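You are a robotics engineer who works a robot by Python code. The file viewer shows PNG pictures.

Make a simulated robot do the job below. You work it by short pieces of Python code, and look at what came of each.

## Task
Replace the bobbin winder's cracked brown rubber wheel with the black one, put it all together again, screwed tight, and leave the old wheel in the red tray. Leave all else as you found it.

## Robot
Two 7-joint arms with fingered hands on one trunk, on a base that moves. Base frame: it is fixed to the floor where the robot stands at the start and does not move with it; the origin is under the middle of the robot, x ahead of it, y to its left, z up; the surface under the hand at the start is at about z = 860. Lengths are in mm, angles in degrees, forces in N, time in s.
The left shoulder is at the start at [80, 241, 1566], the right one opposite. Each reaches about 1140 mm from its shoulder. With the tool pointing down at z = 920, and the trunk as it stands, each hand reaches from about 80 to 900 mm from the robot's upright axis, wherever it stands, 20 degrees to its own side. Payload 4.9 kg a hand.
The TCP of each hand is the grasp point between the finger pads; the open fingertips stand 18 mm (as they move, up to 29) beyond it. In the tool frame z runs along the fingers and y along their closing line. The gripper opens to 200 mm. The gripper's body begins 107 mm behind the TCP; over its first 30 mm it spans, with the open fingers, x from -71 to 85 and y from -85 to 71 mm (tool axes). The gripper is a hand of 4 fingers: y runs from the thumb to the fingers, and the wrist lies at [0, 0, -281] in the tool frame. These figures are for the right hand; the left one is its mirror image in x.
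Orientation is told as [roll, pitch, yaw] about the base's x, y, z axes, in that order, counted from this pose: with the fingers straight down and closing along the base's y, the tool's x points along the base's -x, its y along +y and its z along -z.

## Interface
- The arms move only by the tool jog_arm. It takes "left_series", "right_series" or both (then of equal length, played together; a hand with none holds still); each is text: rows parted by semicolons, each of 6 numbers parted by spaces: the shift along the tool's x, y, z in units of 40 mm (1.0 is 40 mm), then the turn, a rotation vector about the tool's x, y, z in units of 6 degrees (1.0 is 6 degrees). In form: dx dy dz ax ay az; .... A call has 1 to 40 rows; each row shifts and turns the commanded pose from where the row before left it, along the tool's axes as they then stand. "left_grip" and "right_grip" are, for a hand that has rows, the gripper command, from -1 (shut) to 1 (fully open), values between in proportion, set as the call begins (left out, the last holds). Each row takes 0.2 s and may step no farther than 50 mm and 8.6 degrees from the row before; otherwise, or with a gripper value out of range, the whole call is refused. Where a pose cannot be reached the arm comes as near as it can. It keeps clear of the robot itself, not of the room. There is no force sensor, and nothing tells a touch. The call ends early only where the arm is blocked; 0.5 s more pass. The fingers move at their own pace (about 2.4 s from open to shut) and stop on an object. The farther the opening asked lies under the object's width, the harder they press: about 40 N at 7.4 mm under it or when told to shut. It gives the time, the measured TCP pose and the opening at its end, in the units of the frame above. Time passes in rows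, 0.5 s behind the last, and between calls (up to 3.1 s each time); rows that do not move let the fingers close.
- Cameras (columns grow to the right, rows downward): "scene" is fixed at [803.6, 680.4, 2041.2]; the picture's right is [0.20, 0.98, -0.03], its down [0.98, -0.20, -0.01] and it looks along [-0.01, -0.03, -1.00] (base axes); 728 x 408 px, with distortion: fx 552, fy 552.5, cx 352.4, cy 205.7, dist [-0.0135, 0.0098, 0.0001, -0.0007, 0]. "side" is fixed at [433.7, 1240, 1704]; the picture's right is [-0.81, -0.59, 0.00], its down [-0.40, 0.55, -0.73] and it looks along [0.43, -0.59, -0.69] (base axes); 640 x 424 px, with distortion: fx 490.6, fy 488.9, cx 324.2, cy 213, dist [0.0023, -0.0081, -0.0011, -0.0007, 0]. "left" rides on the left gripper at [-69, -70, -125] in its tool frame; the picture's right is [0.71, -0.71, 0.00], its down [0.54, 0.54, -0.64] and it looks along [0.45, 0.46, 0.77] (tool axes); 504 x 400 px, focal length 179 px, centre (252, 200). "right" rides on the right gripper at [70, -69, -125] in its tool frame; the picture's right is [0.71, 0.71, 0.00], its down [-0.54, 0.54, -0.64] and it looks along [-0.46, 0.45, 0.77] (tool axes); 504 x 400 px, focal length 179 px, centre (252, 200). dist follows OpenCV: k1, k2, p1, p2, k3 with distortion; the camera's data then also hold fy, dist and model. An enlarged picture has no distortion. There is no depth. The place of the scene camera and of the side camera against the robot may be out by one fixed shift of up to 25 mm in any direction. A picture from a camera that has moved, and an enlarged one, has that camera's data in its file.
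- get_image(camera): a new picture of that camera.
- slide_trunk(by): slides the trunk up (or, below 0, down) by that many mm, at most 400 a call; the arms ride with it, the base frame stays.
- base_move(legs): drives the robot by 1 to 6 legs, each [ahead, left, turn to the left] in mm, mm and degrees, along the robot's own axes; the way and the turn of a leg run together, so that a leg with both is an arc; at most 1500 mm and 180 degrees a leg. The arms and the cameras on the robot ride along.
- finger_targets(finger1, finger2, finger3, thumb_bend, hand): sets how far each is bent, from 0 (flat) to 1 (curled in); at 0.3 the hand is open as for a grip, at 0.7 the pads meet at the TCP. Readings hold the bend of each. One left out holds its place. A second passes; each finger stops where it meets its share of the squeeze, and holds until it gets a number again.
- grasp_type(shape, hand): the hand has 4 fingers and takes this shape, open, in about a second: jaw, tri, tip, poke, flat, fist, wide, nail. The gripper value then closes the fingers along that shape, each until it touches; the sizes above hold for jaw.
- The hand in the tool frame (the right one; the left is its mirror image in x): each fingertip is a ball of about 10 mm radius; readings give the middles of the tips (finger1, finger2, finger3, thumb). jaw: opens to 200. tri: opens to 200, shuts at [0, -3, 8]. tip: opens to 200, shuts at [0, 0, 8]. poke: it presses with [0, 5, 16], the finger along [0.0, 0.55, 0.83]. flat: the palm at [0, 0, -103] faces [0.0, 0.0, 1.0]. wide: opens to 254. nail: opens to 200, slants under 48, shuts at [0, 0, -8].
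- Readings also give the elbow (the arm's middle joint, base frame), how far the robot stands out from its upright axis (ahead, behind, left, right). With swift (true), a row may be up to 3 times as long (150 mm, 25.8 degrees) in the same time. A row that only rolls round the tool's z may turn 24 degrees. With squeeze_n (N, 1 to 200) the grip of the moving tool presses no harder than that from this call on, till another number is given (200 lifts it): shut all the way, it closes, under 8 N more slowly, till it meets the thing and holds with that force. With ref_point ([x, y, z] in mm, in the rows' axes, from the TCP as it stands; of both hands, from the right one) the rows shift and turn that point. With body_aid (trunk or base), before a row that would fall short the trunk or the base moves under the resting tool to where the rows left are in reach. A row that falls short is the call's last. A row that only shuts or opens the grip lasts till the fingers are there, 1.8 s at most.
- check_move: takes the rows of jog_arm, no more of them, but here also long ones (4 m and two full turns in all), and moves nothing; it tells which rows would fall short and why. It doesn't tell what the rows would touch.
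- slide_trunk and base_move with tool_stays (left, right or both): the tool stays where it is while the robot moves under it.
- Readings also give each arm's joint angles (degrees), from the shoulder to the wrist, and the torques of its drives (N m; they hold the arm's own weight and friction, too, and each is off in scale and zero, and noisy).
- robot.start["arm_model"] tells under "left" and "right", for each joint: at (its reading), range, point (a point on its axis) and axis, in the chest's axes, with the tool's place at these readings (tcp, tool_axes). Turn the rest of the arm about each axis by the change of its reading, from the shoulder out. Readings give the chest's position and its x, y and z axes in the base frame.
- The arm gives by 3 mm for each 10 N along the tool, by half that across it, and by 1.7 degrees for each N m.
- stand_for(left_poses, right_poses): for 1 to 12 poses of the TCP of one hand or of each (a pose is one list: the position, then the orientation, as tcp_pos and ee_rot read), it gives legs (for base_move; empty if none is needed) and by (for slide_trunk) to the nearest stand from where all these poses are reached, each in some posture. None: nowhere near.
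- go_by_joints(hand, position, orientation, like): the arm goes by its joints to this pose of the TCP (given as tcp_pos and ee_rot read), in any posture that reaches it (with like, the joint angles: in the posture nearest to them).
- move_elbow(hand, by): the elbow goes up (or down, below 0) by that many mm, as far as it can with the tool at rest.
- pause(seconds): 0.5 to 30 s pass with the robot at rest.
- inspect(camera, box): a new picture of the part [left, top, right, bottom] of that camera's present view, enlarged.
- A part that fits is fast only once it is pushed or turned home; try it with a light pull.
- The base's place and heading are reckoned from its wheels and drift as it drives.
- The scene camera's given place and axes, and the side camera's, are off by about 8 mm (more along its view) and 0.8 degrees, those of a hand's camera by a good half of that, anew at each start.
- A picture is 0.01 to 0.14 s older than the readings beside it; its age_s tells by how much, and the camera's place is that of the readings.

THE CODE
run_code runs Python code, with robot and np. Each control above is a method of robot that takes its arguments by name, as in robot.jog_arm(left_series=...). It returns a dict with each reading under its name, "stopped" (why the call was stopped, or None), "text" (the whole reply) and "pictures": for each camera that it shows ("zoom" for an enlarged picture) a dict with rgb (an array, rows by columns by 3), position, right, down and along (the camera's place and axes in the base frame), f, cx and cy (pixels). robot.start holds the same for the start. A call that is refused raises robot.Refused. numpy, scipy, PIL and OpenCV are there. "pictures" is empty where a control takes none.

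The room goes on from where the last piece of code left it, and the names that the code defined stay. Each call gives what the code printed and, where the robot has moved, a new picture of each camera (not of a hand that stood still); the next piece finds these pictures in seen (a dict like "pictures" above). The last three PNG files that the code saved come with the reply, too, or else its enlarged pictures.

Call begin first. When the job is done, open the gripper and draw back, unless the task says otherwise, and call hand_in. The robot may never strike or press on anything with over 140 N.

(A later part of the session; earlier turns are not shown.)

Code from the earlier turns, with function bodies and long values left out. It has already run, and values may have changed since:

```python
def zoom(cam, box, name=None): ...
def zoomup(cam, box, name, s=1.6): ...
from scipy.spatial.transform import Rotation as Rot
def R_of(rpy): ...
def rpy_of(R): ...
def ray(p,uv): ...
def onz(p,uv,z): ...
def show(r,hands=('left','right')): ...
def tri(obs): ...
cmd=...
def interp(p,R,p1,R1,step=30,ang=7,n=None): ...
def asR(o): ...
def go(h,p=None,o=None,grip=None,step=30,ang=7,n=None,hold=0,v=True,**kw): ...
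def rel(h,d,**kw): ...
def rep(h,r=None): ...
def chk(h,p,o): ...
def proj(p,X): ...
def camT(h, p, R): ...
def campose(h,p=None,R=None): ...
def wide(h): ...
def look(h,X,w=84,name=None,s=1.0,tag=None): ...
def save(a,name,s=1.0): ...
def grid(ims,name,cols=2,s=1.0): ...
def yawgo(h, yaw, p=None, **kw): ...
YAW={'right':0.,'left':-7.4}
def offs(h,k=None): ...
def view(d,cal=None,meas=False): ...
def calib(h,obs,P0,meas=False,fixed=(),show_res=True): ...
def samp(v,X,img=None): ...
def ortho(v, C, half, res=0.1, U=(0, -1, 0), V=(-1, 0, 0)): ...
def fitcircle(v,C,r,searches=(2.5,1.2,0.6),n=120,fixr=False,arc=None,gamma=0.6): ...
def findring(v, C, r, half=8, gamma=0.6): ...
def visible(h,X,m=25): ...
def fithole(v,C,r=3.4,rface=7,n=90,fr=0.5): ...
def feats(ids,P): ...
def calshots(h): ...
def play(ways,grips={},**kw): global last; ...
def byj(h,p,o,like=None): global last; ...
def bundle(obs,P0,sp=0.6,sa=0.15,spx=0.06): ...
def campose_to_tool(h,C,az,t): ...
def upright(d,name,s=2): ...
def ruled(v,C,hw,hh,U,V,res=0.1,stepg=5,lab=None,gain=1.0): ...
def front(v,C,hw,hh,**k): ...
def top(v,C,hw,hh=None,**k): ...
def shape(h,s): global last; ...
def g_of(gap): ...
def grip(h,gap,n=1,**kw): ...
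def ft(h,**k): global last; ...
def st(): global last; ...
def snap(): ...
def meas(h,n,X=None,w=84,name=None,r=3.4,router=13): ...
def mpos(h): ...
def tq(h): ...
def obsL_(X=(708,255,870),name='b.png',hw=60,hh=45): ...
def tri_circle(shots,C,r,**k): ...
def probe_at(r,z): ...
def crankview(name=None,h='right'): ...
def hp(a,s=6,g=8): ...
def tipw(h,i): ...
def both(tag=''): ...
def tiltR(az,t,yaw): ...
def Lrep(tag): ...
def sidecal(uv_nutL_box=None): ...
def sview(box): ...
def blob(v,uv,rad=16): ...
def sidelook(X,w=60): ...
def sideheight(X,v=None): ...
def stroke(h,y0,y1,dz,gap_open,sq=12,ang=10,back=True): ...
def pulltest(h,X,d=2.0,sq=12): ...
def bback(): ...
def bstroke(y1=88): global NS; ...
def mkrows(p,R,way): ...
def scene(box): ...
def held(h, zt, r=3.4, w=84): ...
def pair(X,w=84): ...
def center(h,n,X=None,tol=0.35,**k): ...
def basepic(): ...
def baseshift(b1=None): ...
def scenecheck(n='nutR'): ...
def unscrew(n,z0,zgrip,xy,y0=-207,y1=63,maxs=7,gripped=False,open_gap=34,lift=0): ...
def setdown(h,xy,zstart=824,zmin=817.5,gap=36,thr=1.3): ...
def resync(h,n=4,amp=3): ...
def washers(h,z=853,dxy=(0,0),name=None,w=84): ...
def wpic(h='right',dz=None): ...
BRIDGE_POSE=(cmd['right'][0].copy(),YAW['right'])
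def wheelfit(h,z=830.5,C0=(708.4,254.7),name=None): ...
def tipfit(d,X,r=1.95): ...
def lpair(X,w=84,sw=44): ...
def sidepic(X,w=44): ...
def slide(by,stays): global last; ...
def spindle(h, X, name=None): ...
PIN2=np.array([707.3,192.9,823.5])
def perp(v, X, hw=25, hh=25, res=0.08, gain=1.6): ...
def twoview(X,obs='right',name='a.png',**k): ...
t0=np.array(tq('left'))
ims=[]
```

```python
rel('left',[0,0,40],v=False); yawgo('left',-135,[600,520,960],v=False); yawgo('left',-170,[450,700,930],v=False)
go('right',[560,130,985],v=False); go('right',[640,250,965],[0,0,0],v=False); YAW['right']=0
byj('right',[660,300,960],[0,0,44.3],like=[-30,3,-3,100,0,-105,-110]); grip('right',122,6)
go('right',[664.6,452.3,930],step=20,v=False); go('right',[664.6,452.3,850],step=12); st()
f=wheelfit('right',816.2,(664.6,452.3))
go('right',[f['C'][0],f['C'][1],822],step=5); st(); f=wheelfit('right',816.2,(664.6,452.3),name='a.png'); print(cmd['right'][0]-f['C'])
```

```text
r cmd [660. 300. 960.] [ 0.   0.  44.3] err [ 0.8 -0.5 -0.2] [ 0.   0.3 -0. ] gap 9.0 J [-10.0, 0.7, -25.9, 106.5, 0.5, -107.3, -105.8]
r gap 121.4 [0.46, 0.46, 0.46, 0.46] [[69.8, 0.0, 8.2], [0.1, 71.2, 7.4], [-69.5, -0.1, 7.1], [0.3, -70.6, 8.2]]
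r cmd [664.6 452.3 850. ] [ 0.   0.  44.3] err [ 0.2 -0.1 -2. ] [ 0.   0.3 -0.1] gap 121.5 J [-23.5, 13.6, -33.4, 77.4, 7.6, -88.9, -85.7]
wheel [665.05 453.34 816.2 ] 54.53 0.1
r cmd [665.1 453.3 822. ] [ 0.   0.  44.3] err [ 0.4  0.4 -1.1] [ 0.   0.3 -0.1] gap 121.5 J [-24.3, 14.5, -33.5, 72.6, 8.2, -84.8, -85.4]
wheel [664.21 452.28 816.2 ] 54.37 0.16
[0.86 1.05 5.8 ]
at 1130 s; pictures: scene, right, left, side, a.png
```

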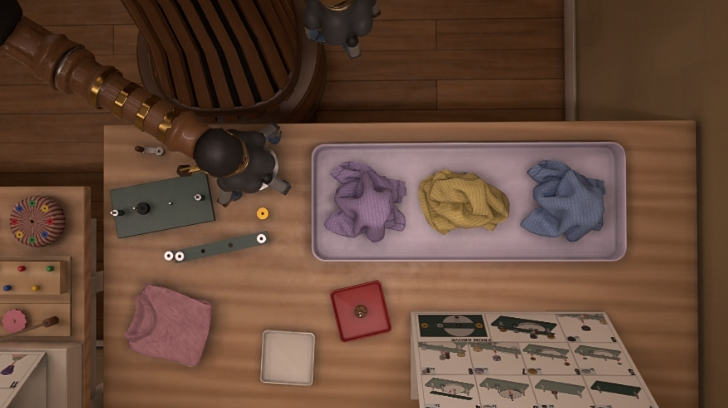

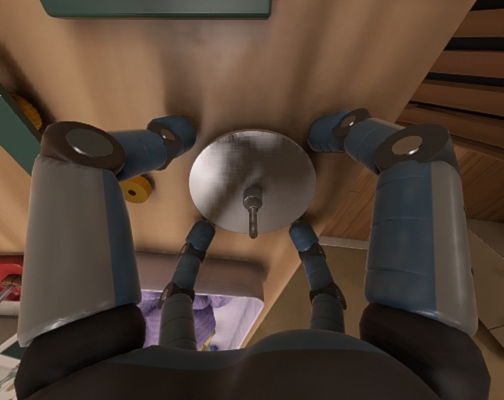

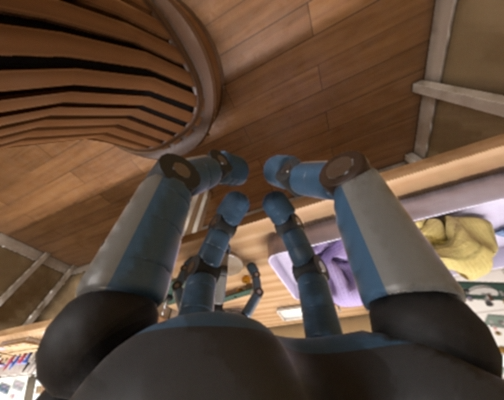

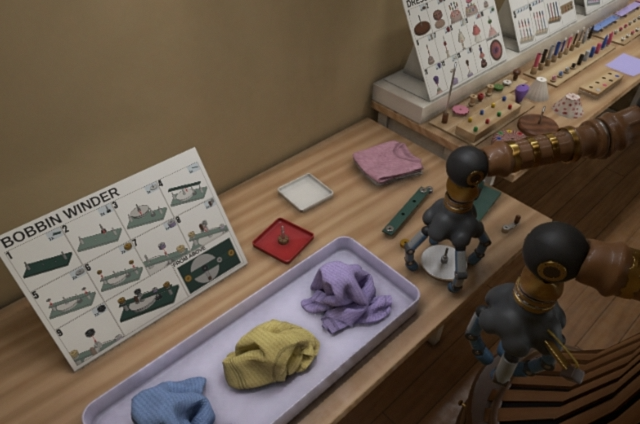

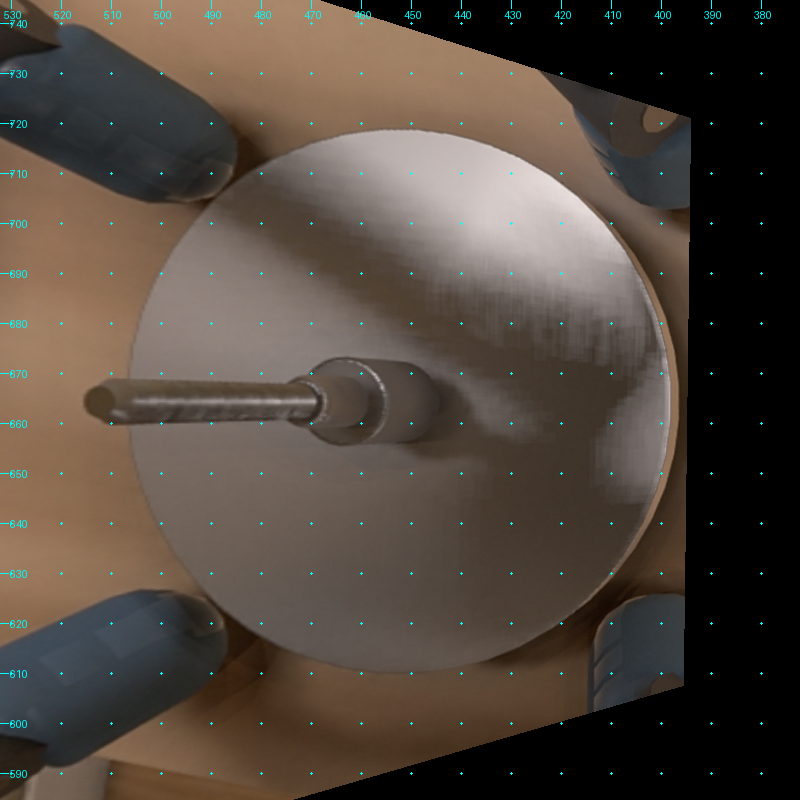

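```python
print(cmd['right'], YAW)
st()
```

```text
[array([665.07, 453.34, 822.  ]), array([[-0.72, -0.7 ,  0.  ],
       [-0.7 ,  0.72,  0.  ],
       [ 0.  ,  0.  , -1.  ]])] {'right': 44.3, 'left': -170}
at 1131 s; pictures: scene, side
```

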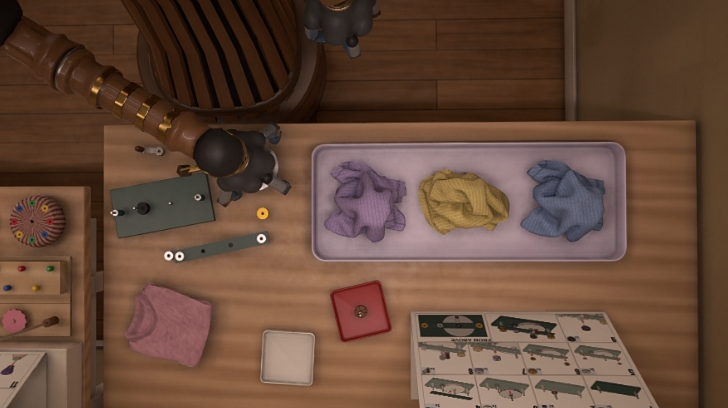

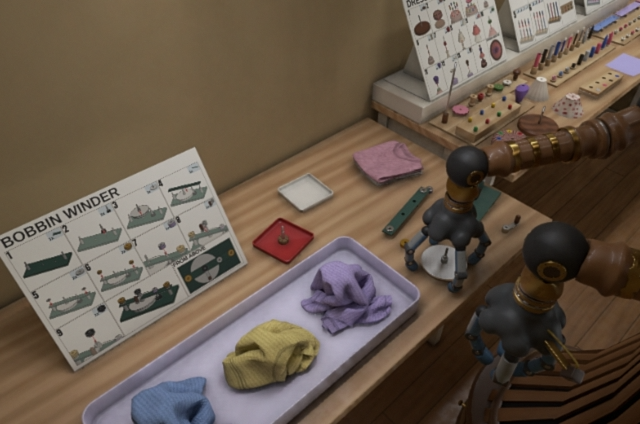

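```python
rel('right',[-0.9,-1.5,1],v=False)
grip('right',92,4,squeeze_n=22)
st()
rel('right',[0,0,15],step=5)
f=wheelfit('right',z=cmd['right'][0][2]-6,C0=cmd['right'][0][:2],name='a.png')
print(cmd['right'][0])
```

```text
r gap 102.5 [0.5, 0.5, 0.5, 0.49] [[61.7, -0.2, 8.9], [-0.2, 60.9, 6.6], [-59.5, -0.3, 7.1], [-0.2, -59.7, 6.7]]
r cmd [664.2 451.8 838. ] [ 0.   0.  44.3] err [ 1.  -0.7  0.7] [ 0.1  0.1 -0.1] gap 102.5 J [-23.6, 13.6, -33.4, 76.1, 7.7, -87.4, -85.7]
wheel [663.66 452.57 832.  ] 54.11 0.14
[664.17 451.85 838.  ]
at 1135 s; pictures: scene, right, side, a.png
```

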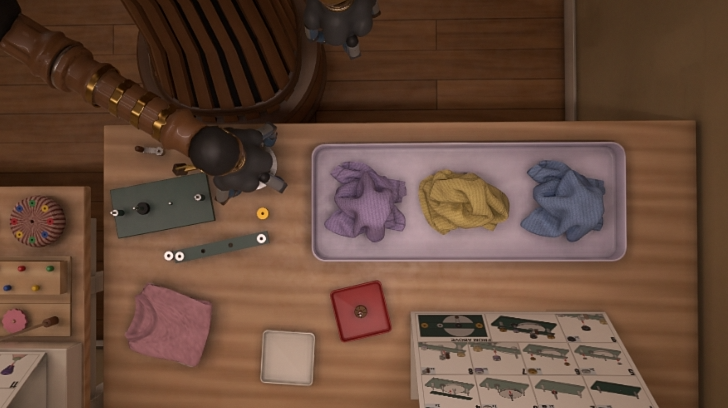

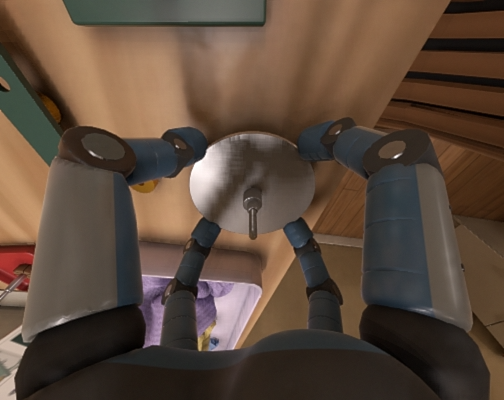

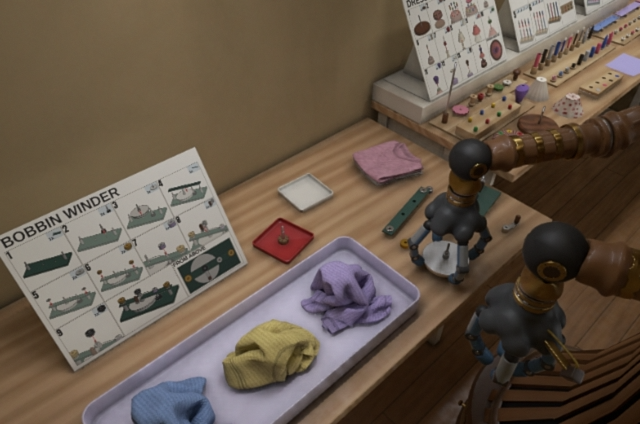

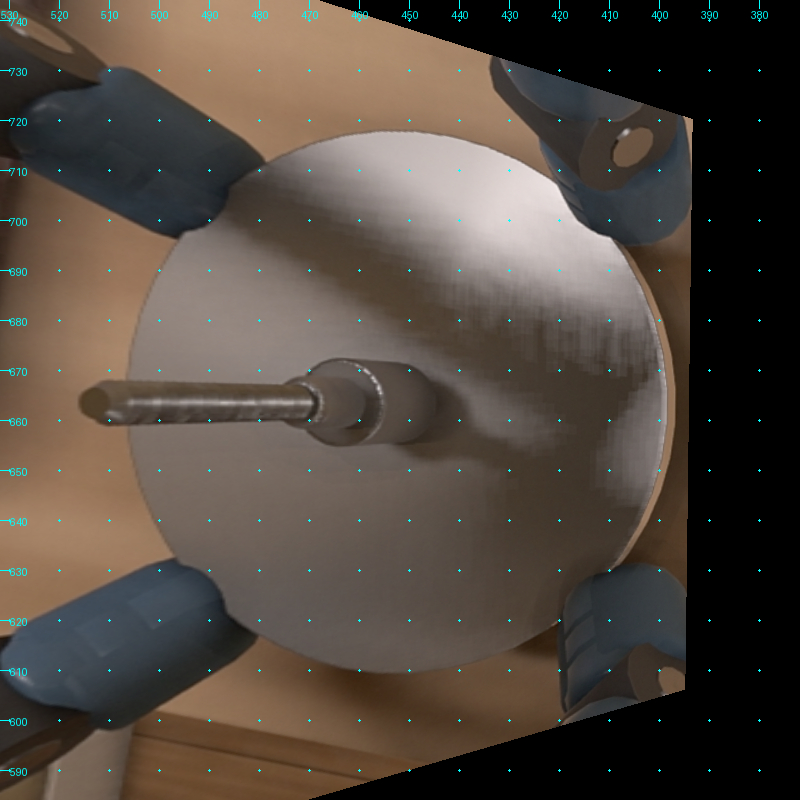

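```python
rel('right',[0,0,75],step=15,v=False)
go('right',[708.3,254.65,913],step=20)
f=wheelfit('right',z=cmd['right'][0][2]-5,C0=cmd['right'][0][:2])
pL,RLo=campose_to_tool('left',[520,520,905],-55,55); print(pL,Rot.from_matrix(RLo).as_rotvec(),RLo)
print(cmd['left'])
st()
```

```text
r cmd [708.3 254.6 913. ] [ 0.   0.  44.3] err [0.5 1.2 1. ] [-0.2 -0.1  0. ] gap 102.0 J [-5.8, 3.3, -24.0, 97.4, 1.1, -100.3, -111.8]
wheel [707.84 254.27 908.  ] 53.69 0.13
[610.5  395.51 914.26] [ 2.28 -0.2   0.77] [[ 0.81 -0.35  0.47]
 [ 0.07 -0.74 -0.67]
 [ 0.58  0.58 -0.57]]
[array([450.01, 700.  , 930.01]), array([[ 0.98,  0.17, -0.  ],
       [ 0.17, -0.98, -0.  ],
       [-0.  ,  0.  , -1.  ]])]
at 1140 s; pictures: scene, right, side, 1331_zoom.png
```

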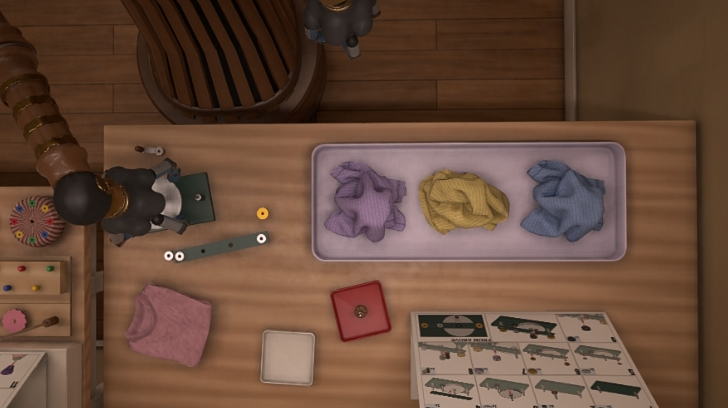

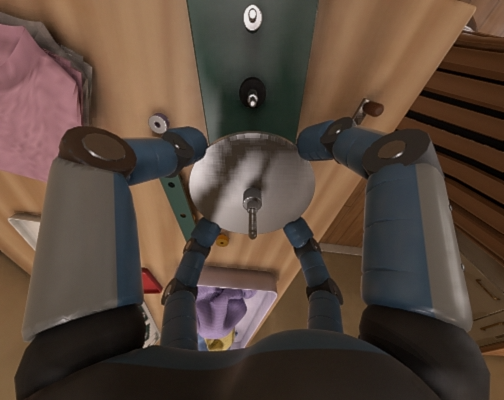

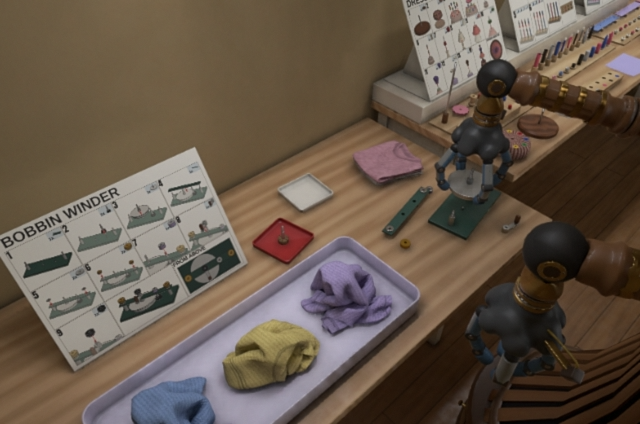

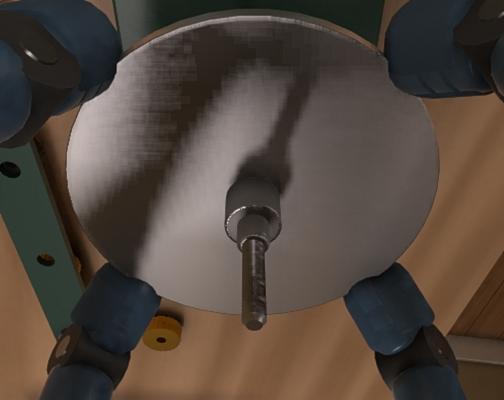

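```python
go('right',[708.7,255.0,897],step=8)
ims=spindle('right',[707.3,192.9,826.5])
d=look('right',[706.5,141,850],84); v=view(d)
ims+= [top(v,[706.5,141,845],14,res=0.056,gain=1.2), top(v,[706.5,141,862.5],14,res=0.056,gain=1.2)]
grid(ims,'a.png')
f=fitcircle(v,[706.5,141,845],7,searches=(2.5,1.2,0.5)); print(f)
f=fitcircle(v,[706.5,141,862.5],2,searches=(1.2,0.5)); print(f)
print(campose('right')[0])
```

```text
r cmd [708.7 255.  897. ] [ 0.   0.  44.3] err [-1.   0.4 -1.2] [ 0.   0.  -0.1] gap 102.6 J [-5.6, 3.0, -23.8, 95.5, 1.3, -98.0, -112.2]
tip (array([706.44, 192.52, 868.5 ]), np.float64(2.1))
{'C': array([706.62, 140.43, 845.  ]), 'r': np.float64(6.320671113387626), 'uv': array([250.23,  97.68]), 'mad': 0.05135826471118454, 'n': 120}
{'C': array([706.63, 140.38, 862.5 ]), 'r': np.float64(2.0001274407371112), 'uv': array([251.15,  72.09]), 'mad': 0.014186557062623617, 'n': 120}
[ 707.72  157.07 1014.78]
at 1141 s; pictures: scene, right, side, a.png
```

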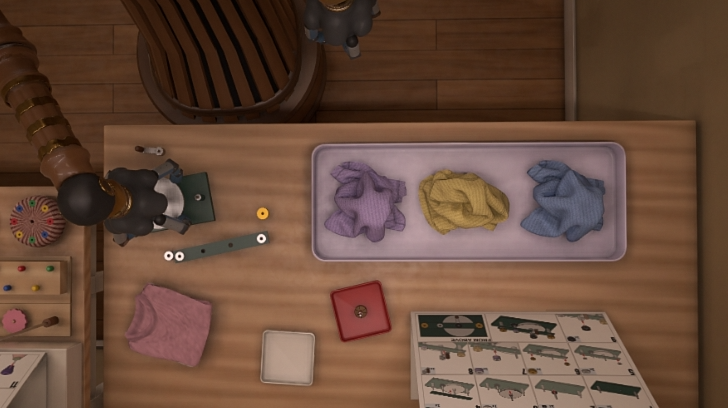

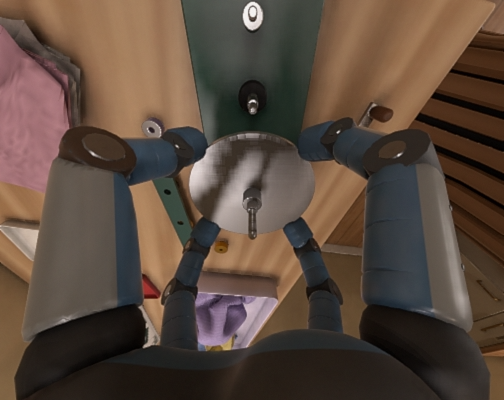

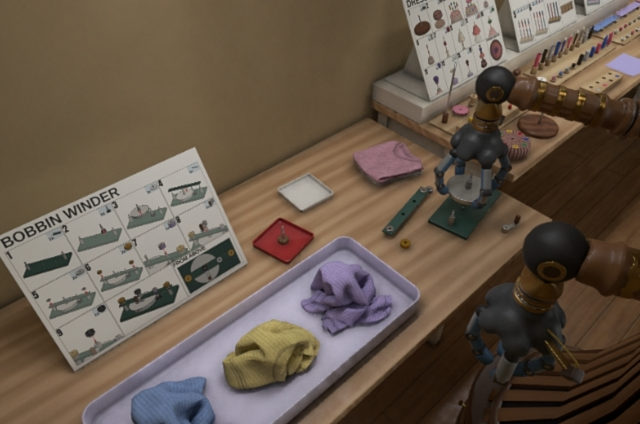

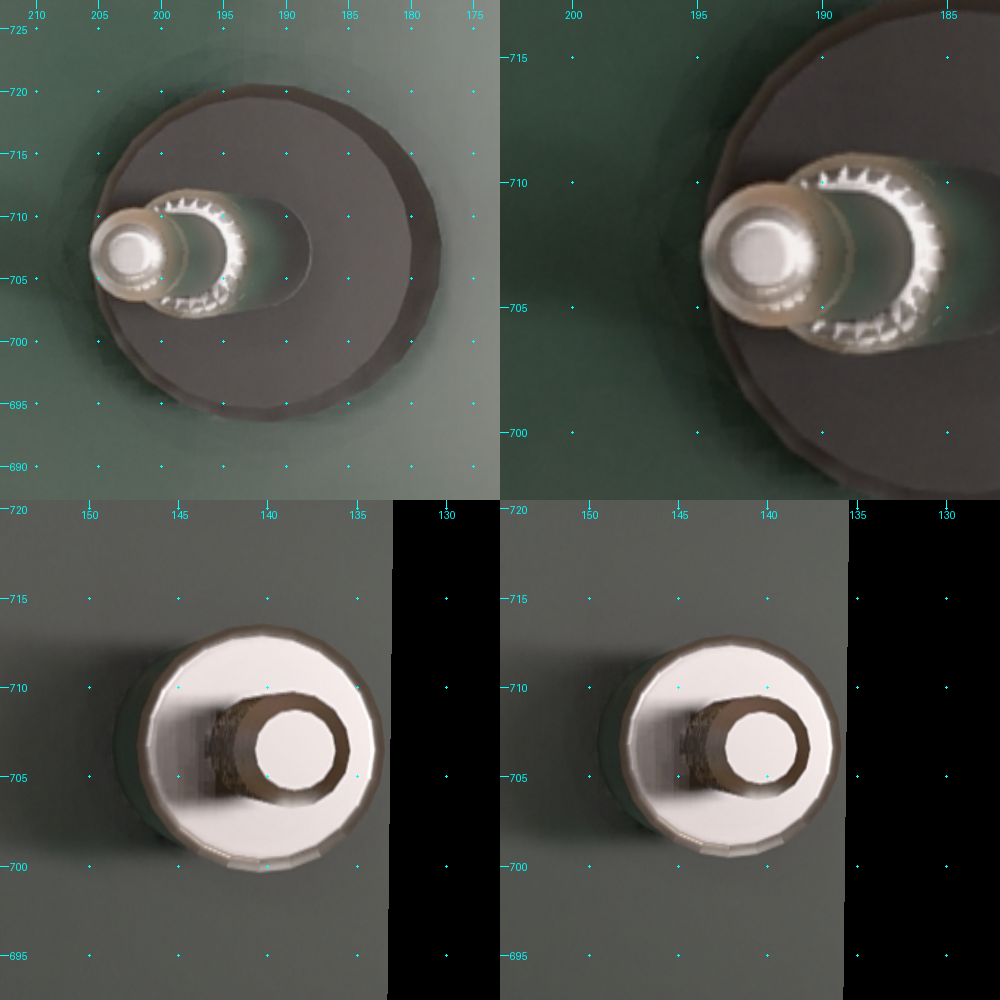

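```python
def studR(h='right'):
    d=look(h,[706.5,141,850],84); v=view(d)
    f=fitcircle(v,[706.5,141,845],6.3,searches=(1.5,0.5)); g=fitcircle(v,[706.5,141,862.5],2,searches=(1.0,0.5))
    print('studR',f and (f['C'].round(2),round(f['r'],2)),g and (g['C'].round(2),round(g['r'],2))); return f,g,v
go('right',[708.75,254.45,875],step=6); studR()
go('right',[708.75,254.45,853],step=5); studR(); print(tq('right'))
f=wheelfit('right',z=cmd['right'][0][2]-5,C0=cmd['right'][0][:2])
d=look('right',[707.3,200,835],100); v=view(d)
save(top(v,[707.3,200,835],25,res=0.07,gain=1.5),'a.png')
s=sidelook([708,254,835],60); save(s['rgb'],'b.png')
```

```text
r cmd [708.7 254.5 875. ] [ 0.   0.  44.3] err [ 0.1 -0.5 -1.5] [ 0.   0.  -0.1] gap 102.3 J [-5.6, 3.0, -23.7, 92.3, 1.3, -94.9, -112.3]
studR (array([706.3 , 140.56, 845.  ]), np.float64(6.28)) (array([706.33, 140.41, 862.5 ]), np.float64(2.0))
r cmd [708.7 254.5 853. ] [ 0.   0.  44.3] err [ 1.4  0.7 -0.5] [ 0.   0.  -0.1] gap 102.3 J [-5.7, 3.1, -23.7, 89.2, 1.3, -91.8, -112.3]
studR (array([705.82, 140.44, 845.  ]), np.float64(6.24)) None
[-0.59, 14.03, 0.17, 17.44, -0.01, 0.07, 0.28]
wheel [708.39 254.16 848.  ] 53.64 0.18
at 1144 s; pictures: scene, right, side, a.png, b.png
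```

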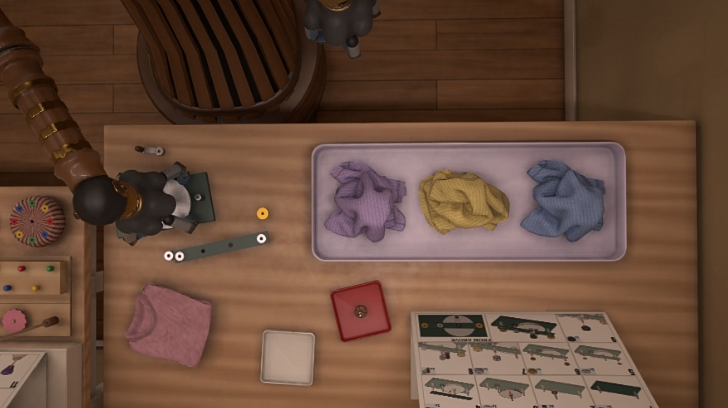

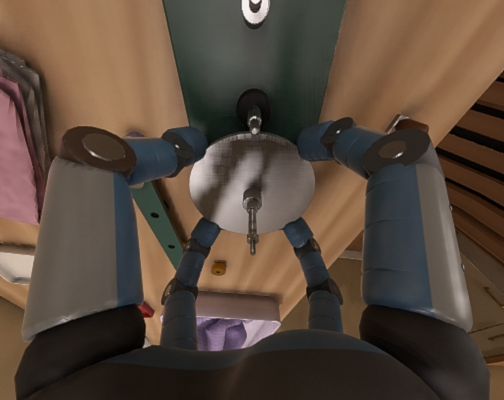

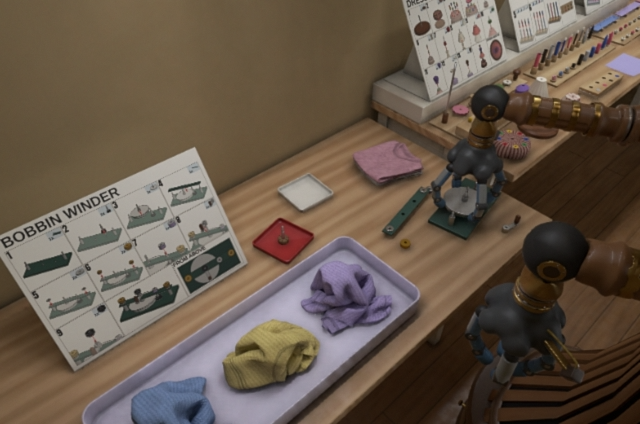

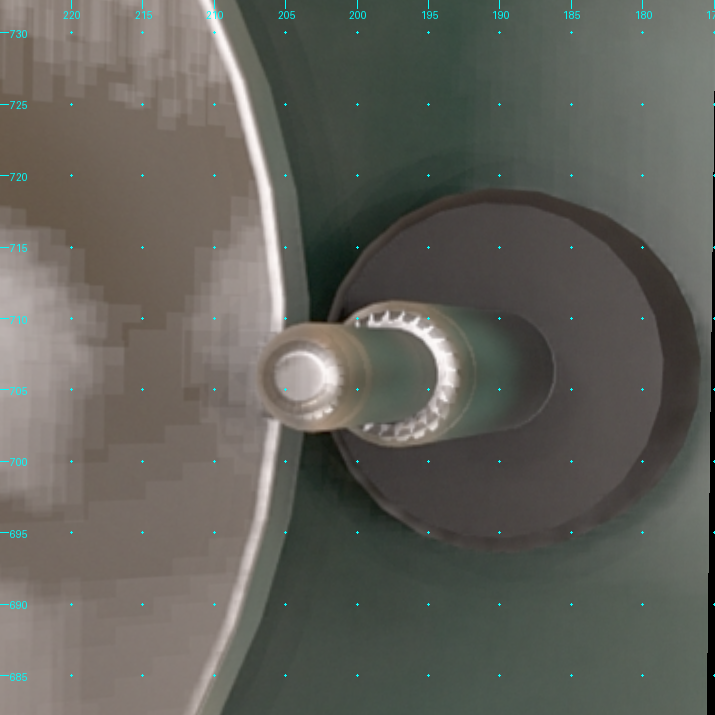

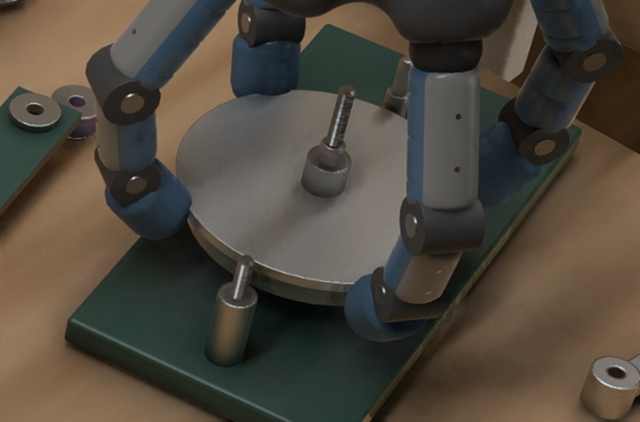

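```python
go('right',[708.2,254.45,850],step=3); studR()
d=look('right',[709.5,324.5,850],84); v=view(d)
a=ruled(v,[709.5,324.5,850],20,25,(-1,0,0),(0,0,-1),res=0.08) if True else None
save(a,'a.png')
print(tq('right'))
```

```text
r cmd [708.2 254.4 850. ] [ 0.   0.  44.3] err [ 1.   0.2 -0.6] [ 0.   0.  -0.1] gap 102.3 J [-5.7, 3.0, -23.7, 88.8, 1.3, -91.4, -112.3]
studR (array([705.92, 140.59, 845.  ]), np.float64(6.32)) (array([706.  , 140.46, 862.5 ]), np.float64(2.0))
[-0.53, 13.97, 0.32, 17.44, -0.05, 0.01, 0.26]
at 1145 s; pictures: scene, right, side, a.png
```

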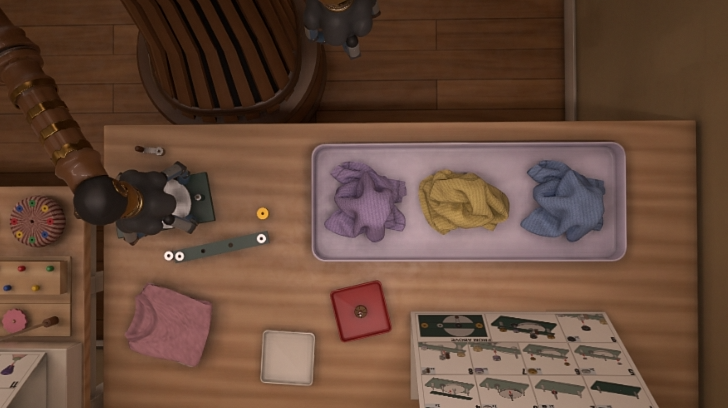

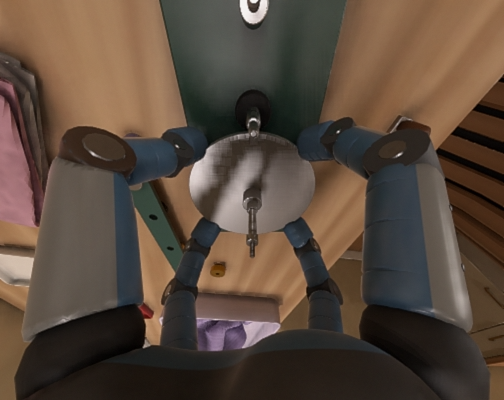

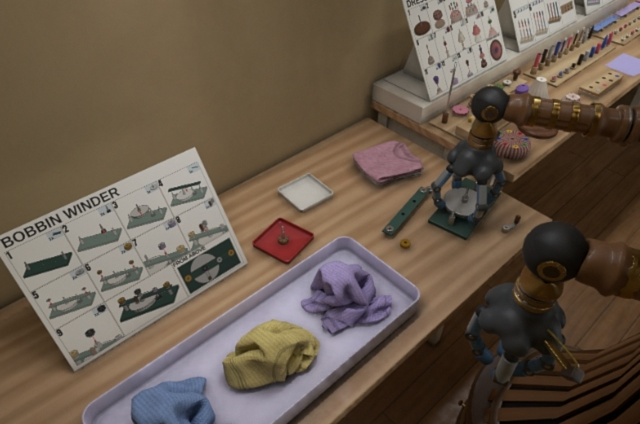

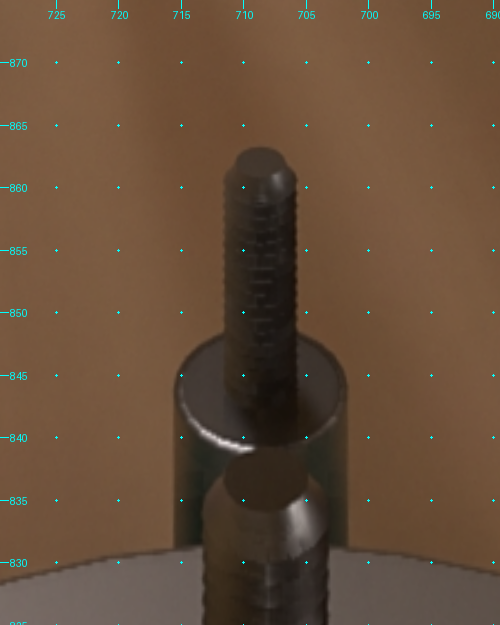

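```python
t0=np.array(tq('right'))
for z in [848,846,844,842,840,838.5]:
    go('right',[708.05,254.45,z],v=False); t=np.array(tq('right'))
    print('z',z,'meas',mpos('right'),'dq',(t-t0).round(1))
    f=wheelfit('right',z=z-5,C0=cmd['right'][0][:2]); studR()
    if (t0-t)[3]>1.5 or f['r']>54.2: print('contact?'); break
s=sidelook([708,254,835],60); save(s['rgb'],'b.png')
d=look('right',[707.3,200,835],100); v=view(d)
save(top(v,[707.3,200,830],25,res=0.07,gain=1.5),'a.png')
```

```text
z 848 meas [707.6 253.8 846.4] dq [ 0.2  0.5  0.  -0.5  0.   0.1  0. ]
wheel [707.74 254.13 843.  ] 53.62 0.18
studR (array([705.9 , 140.86, 845.  ]), np.float64(6.34)) None
z 846 meas [708.1 253.8 846.7] dq [-0.4  0.3  0.1 -1.   0.1  0.1 -0. ]
wheel [707.71 254.16 841.  ] 53.64 0.14
studR (array([706.78, 141.39, 845.  ]), np.float64(6.19)) None
z 844 meas [708.1 254.4 844.1] dq [-0.5  0.7 -0.  -0.8  0.1  0.1  0. ]
wheel [707.73 254.18 839.  ] 53.66 0.13
studR (array([706.97, 141.56, 845.  ]), np.float64(6.18)) None
z 842 meas [708.6 254.6 842. ] dq [-0.4 -0.5  0.  -0.7  0.1 -0.4 -0. ]
wheel [707.82 254.23 837.  ] 53.66 0.14
studR (array([706.65, 140.72, 845.  ]), np.float64(6.27)) None
z 840 meas [709.  255.  839.9] dq [-0.2 -0.8 -0.1 -0.5  0.1 -0.2 -0.1]
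wheel [707.78 254.22 835.  ] 53.67 0.13
studR (array([706.63, 140.76, 845.  ]), np.float64(6.26)) None
z 838.5 meas [709.4 255.5 836.1] dq [-0.4 -0.1  0.  -1.2  0.1 -0.4 -0. ]
wheel [707.8  254.21 833.5 ] 53.65 0.13
studR (array([706.64, 140.71, 845.  ]), np.float64(6.29)) None
at 1148 s; pictures: scene, right, side, b.png, a.png
```

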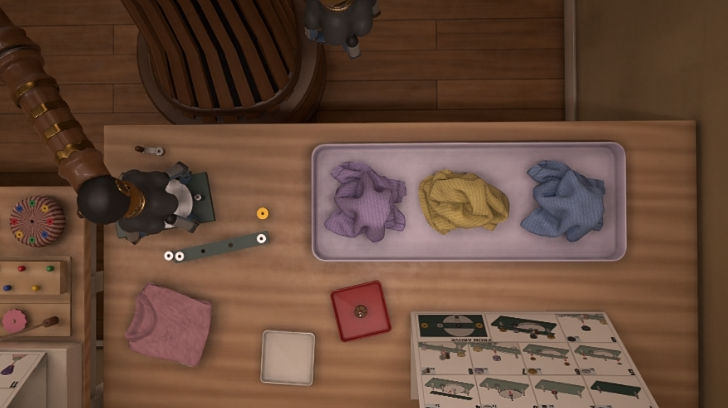

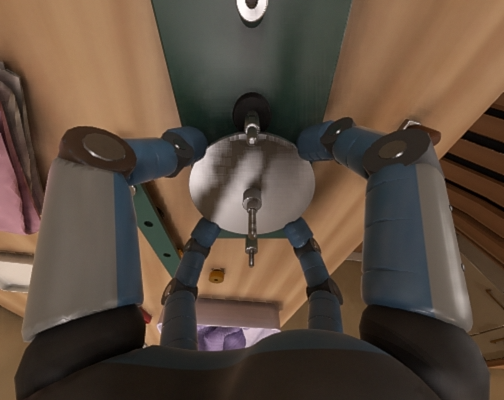

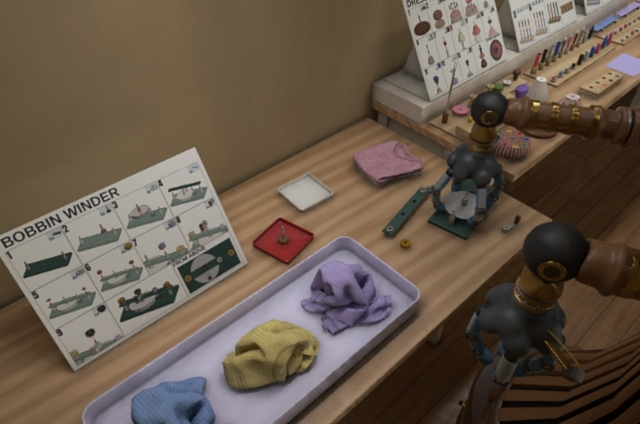

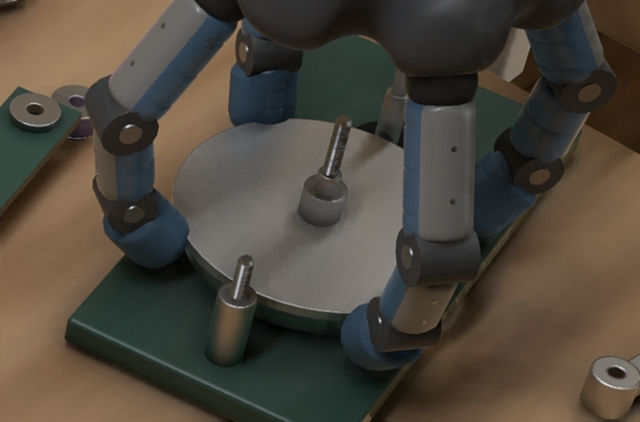

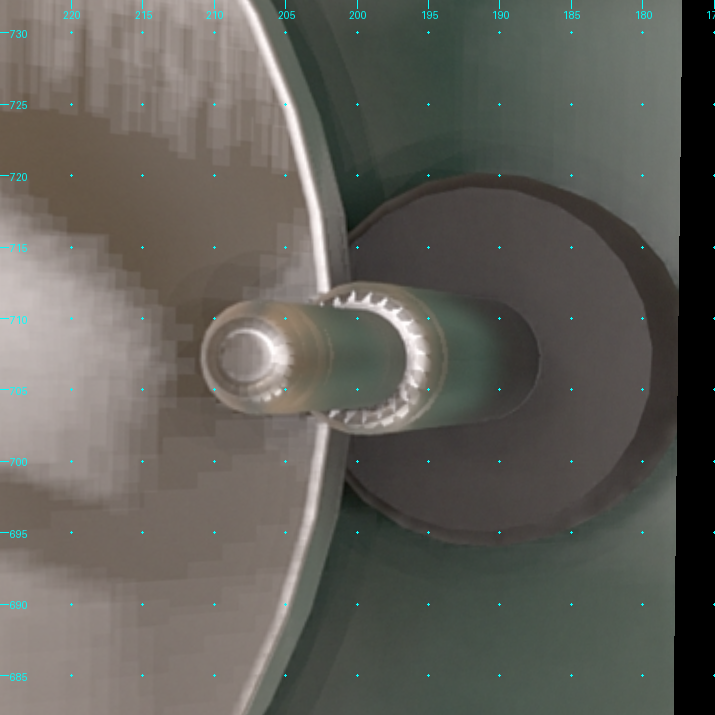

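```python
for z in [837,836,835,834]:
    go('right',[708.3,254.5,z],v=False); t=np.array(tq('right'))
    print('z',z,'meas',mpos('right'),'dq',(t-t0).round(1))
    f=wheelfit('right',z=z-5,C0=cmd['right'][0][:2]); studR()
    if (t0-t)[3]>2.0 or f['r']>53.95: print('contact'); break
```

```text
z 837 meas [707.9 254.3 836.8] dq [-0.1 -0.2 -0.  -0.9  0.1 -0.3  0. ]
wheel [708.06 254.32 832.  ] 53.65 0.11
studR (array([706.89, 140.88, 845.  ]), np.float64(6.25)) None
z 836 meas [707.9 254.  835.5] dq [-0.  -0.8  0.4 -1.5  0.2 -0.1 -0. ]
wheel [708.43 254.12 831.  ] 53.56 0.1
studR (array([707.2 , 140.91, 845.  ]), np.float64(6.29)) None
z 835 meas [708.  254.  835.2] dq [-0.3 -1.   0.3 -3.2  0.   0.  -0. ]
wheel [708.41 254.21 830.  ] 53.62 0.1
studR (array([707.25, 141.08, 845.  ]), np.float64(6.25)) None
contact
at 1149 s; pictures: scene, side, 1376_zoom.png, 1378_zoom.png, 1379_zoom.png
```

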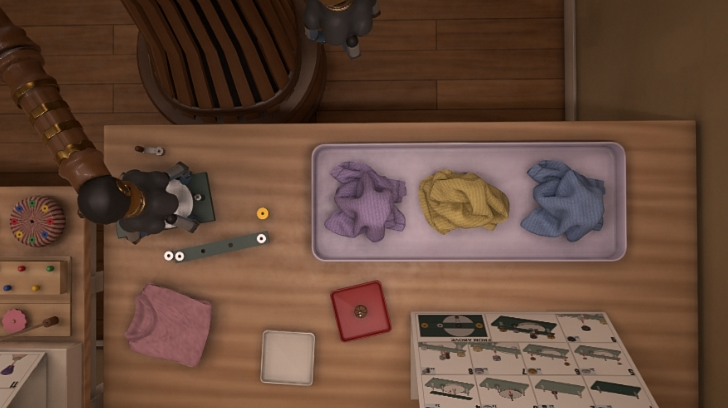

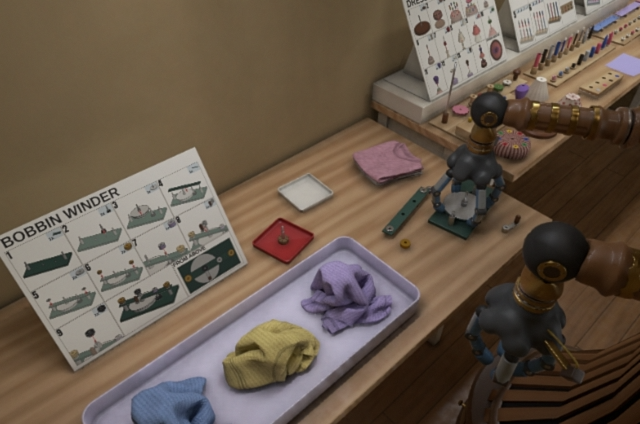

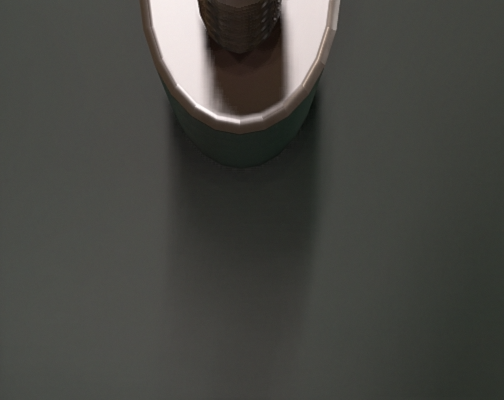

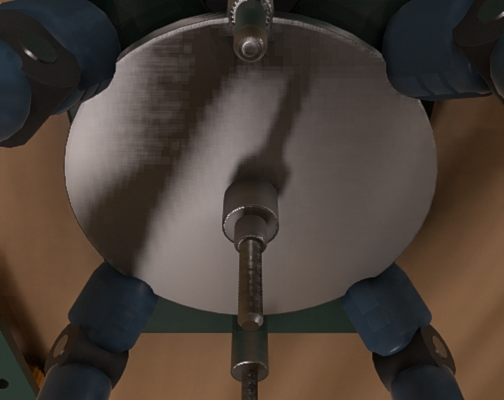

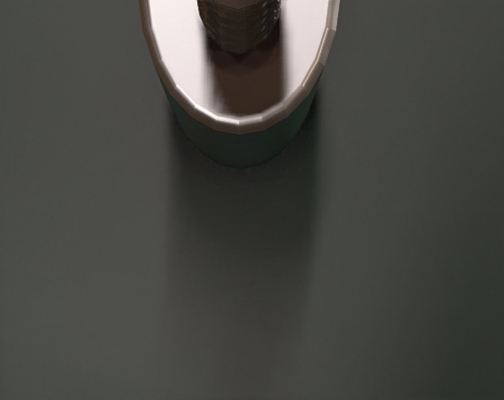

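```python
rel('right',[0.3,0,1.0],v=False)
grip('right',122,3)
f=wheelfit('right',z=830.5)
rel('right',[0,0,30],step=6,v=False)
f=wheelfit('right',z=830.5); studR()
rel('right',[0,0,35],step=10,v=False)
f=wheelfit('right',z=830.5,name='c.png'); studR()
ims=spindle('right',[707.3,192.9,826.5])
d=look('right',[708.3,254.7,860],84); v=view(d)
ims+=[top(v,[708.3,254.7,878],10,res=0.04,gain=1.5),top(v,[708.3,254.7,843],20,res=0.08,gain=1.5)]
grid(ims,'a.png')
s=sidelook([708,240,835],70); save(s['rgb'],'b.png')
```

```text
r gap 120.7 [0.46, 0.46, 0.46, 0.46] [[69.9, 0.0, 7.7], [-0.8, 69.7, 7.7], [-69.6, -0.1, 7.9], [0.4, -70.2, 7.6]]
wheel [708.4 255.3 830.5] 54.07 0.09
wheel [708.6  254.02 830.5 ] 53.69 0.07
studR (array([707.11, 140.91, 845.  ]), np.float64(6.25)) (array([707.17, 140.76, 862.5 ]), np.float64(1.99))
wheel [708.25 254.33 830.5 ] 54.03 0.07
studR (array([706.76, 140.37, 845.  ]), np.float64(6.36)) (array([706.83, 140.31, 862.5 ]), np.float64(2.01))
tip (array([706.89, 192.37, 868.5 ]), np.float64(1.85))
at 1154 s; pictures: scene, right, side, c.png, a.png, b.png
```

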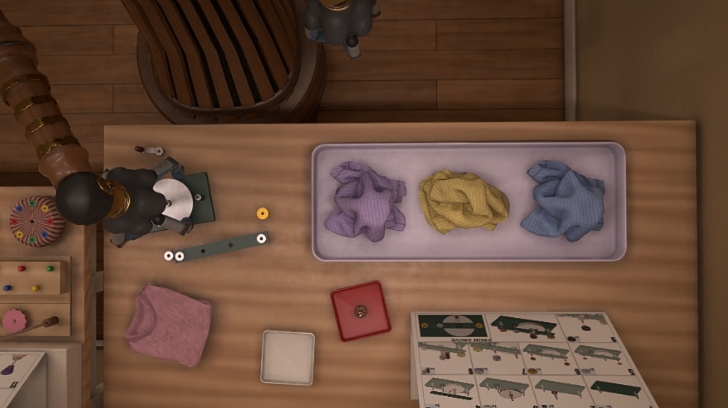

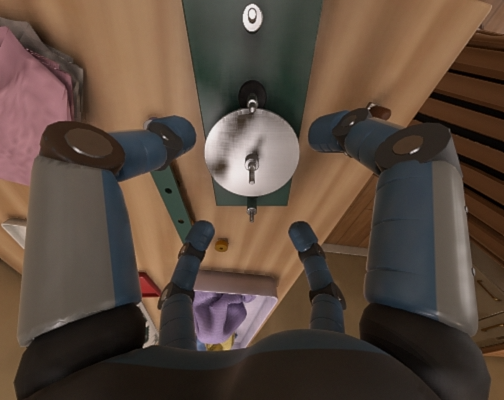

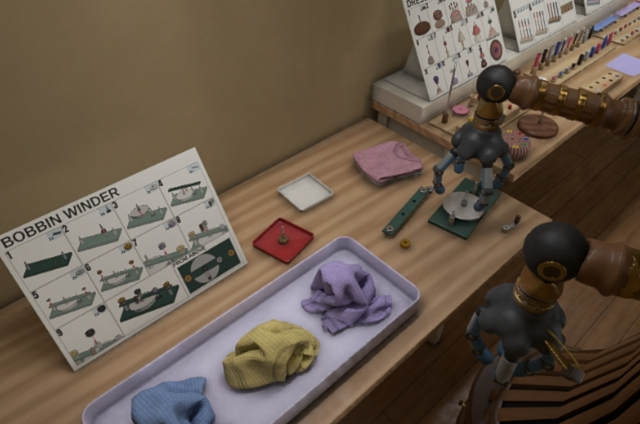

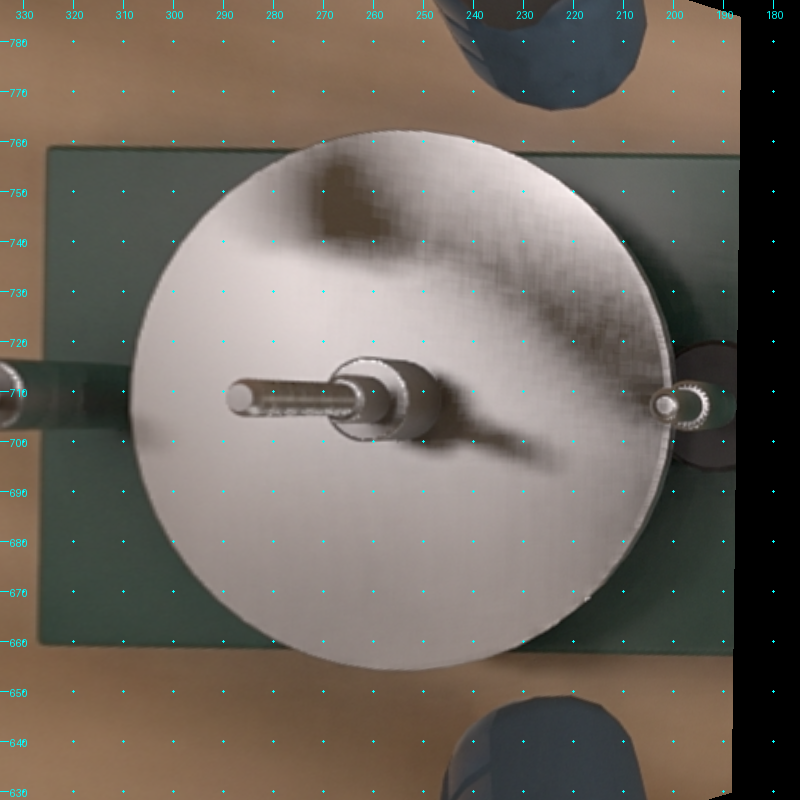

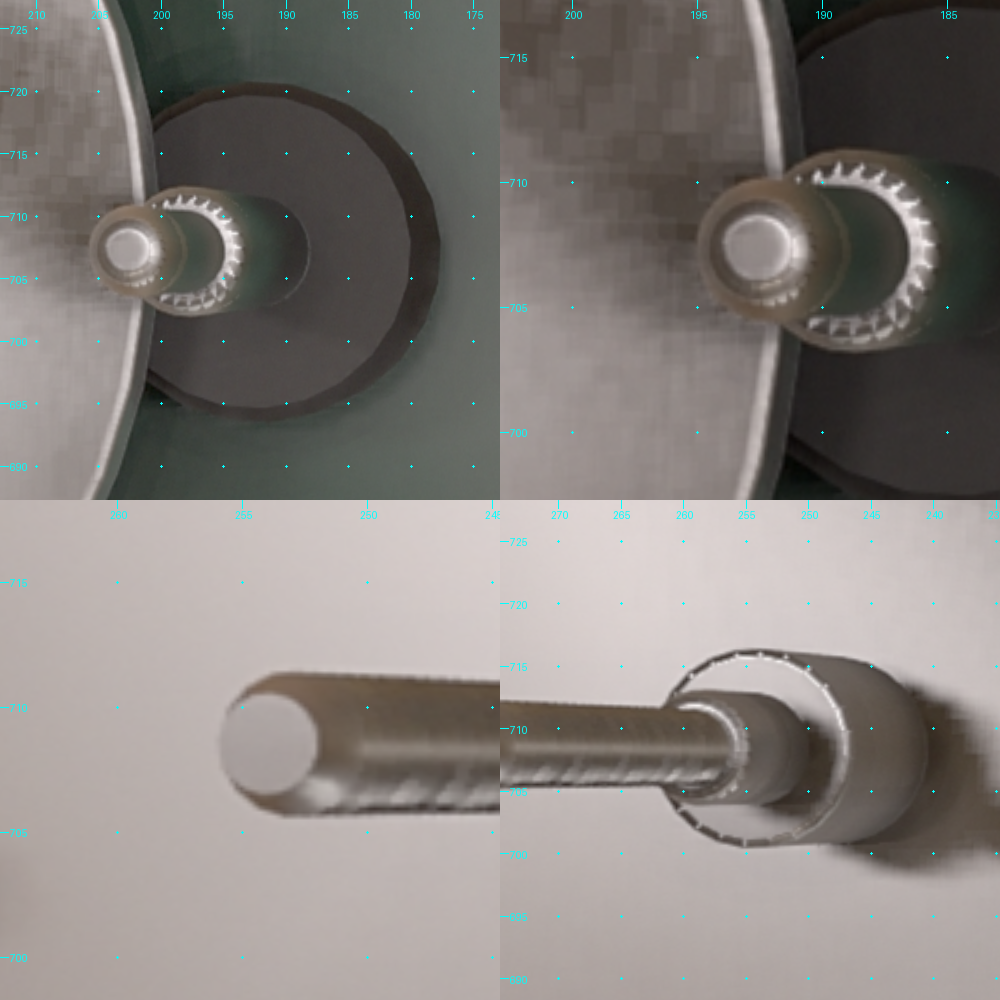

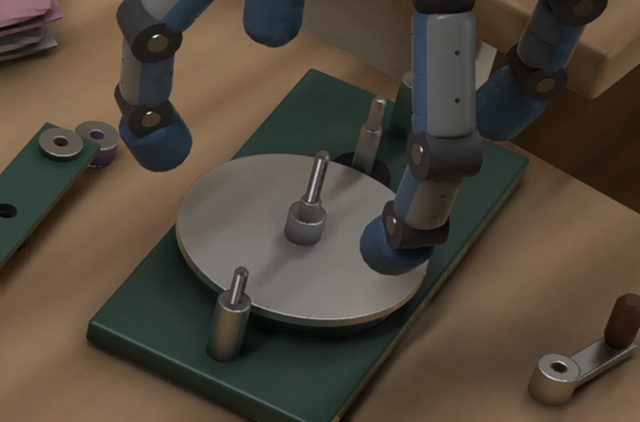

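```python
print(BRIDGE_POSE)
rel('right',[0,0,15],v=False)
yawgo('right',46.3,[824.8,344.6,915],grip=g_of(60),step=25)
go('right',[824.8,344.6,850],step=15)
ims=wpic('right',dz=822.5-850)
grid(ims,'a.png')
```

```text
(array([824.82, 344.6 , 825.29]), 46.3)
r cmd [824.8 344.6 915. ] [ 0.   0.  46.3] err [-0.  -1.1 -0.6] [-0.1  0.1  0.1] gap 60.3 J [-15.0, 23.4, -25.9, 72.4, 9.9, -93.7, -104.3]
r cmd [824.8 344.6 850. ] [ 0.   0.  46.3] err [-0.   0.5 -1.3] [-0.1 -0.   0.1] gap 59.9 J [-16.2, 24.4, -26.1, 61.9, 10.4, -84.2, -104.7]
washers rel hand [([-2.89, -90.47], 9.77), ([1.17, 96.38], 10.14)]
at 1158 s; pictures: scene, right, side, a.png
```

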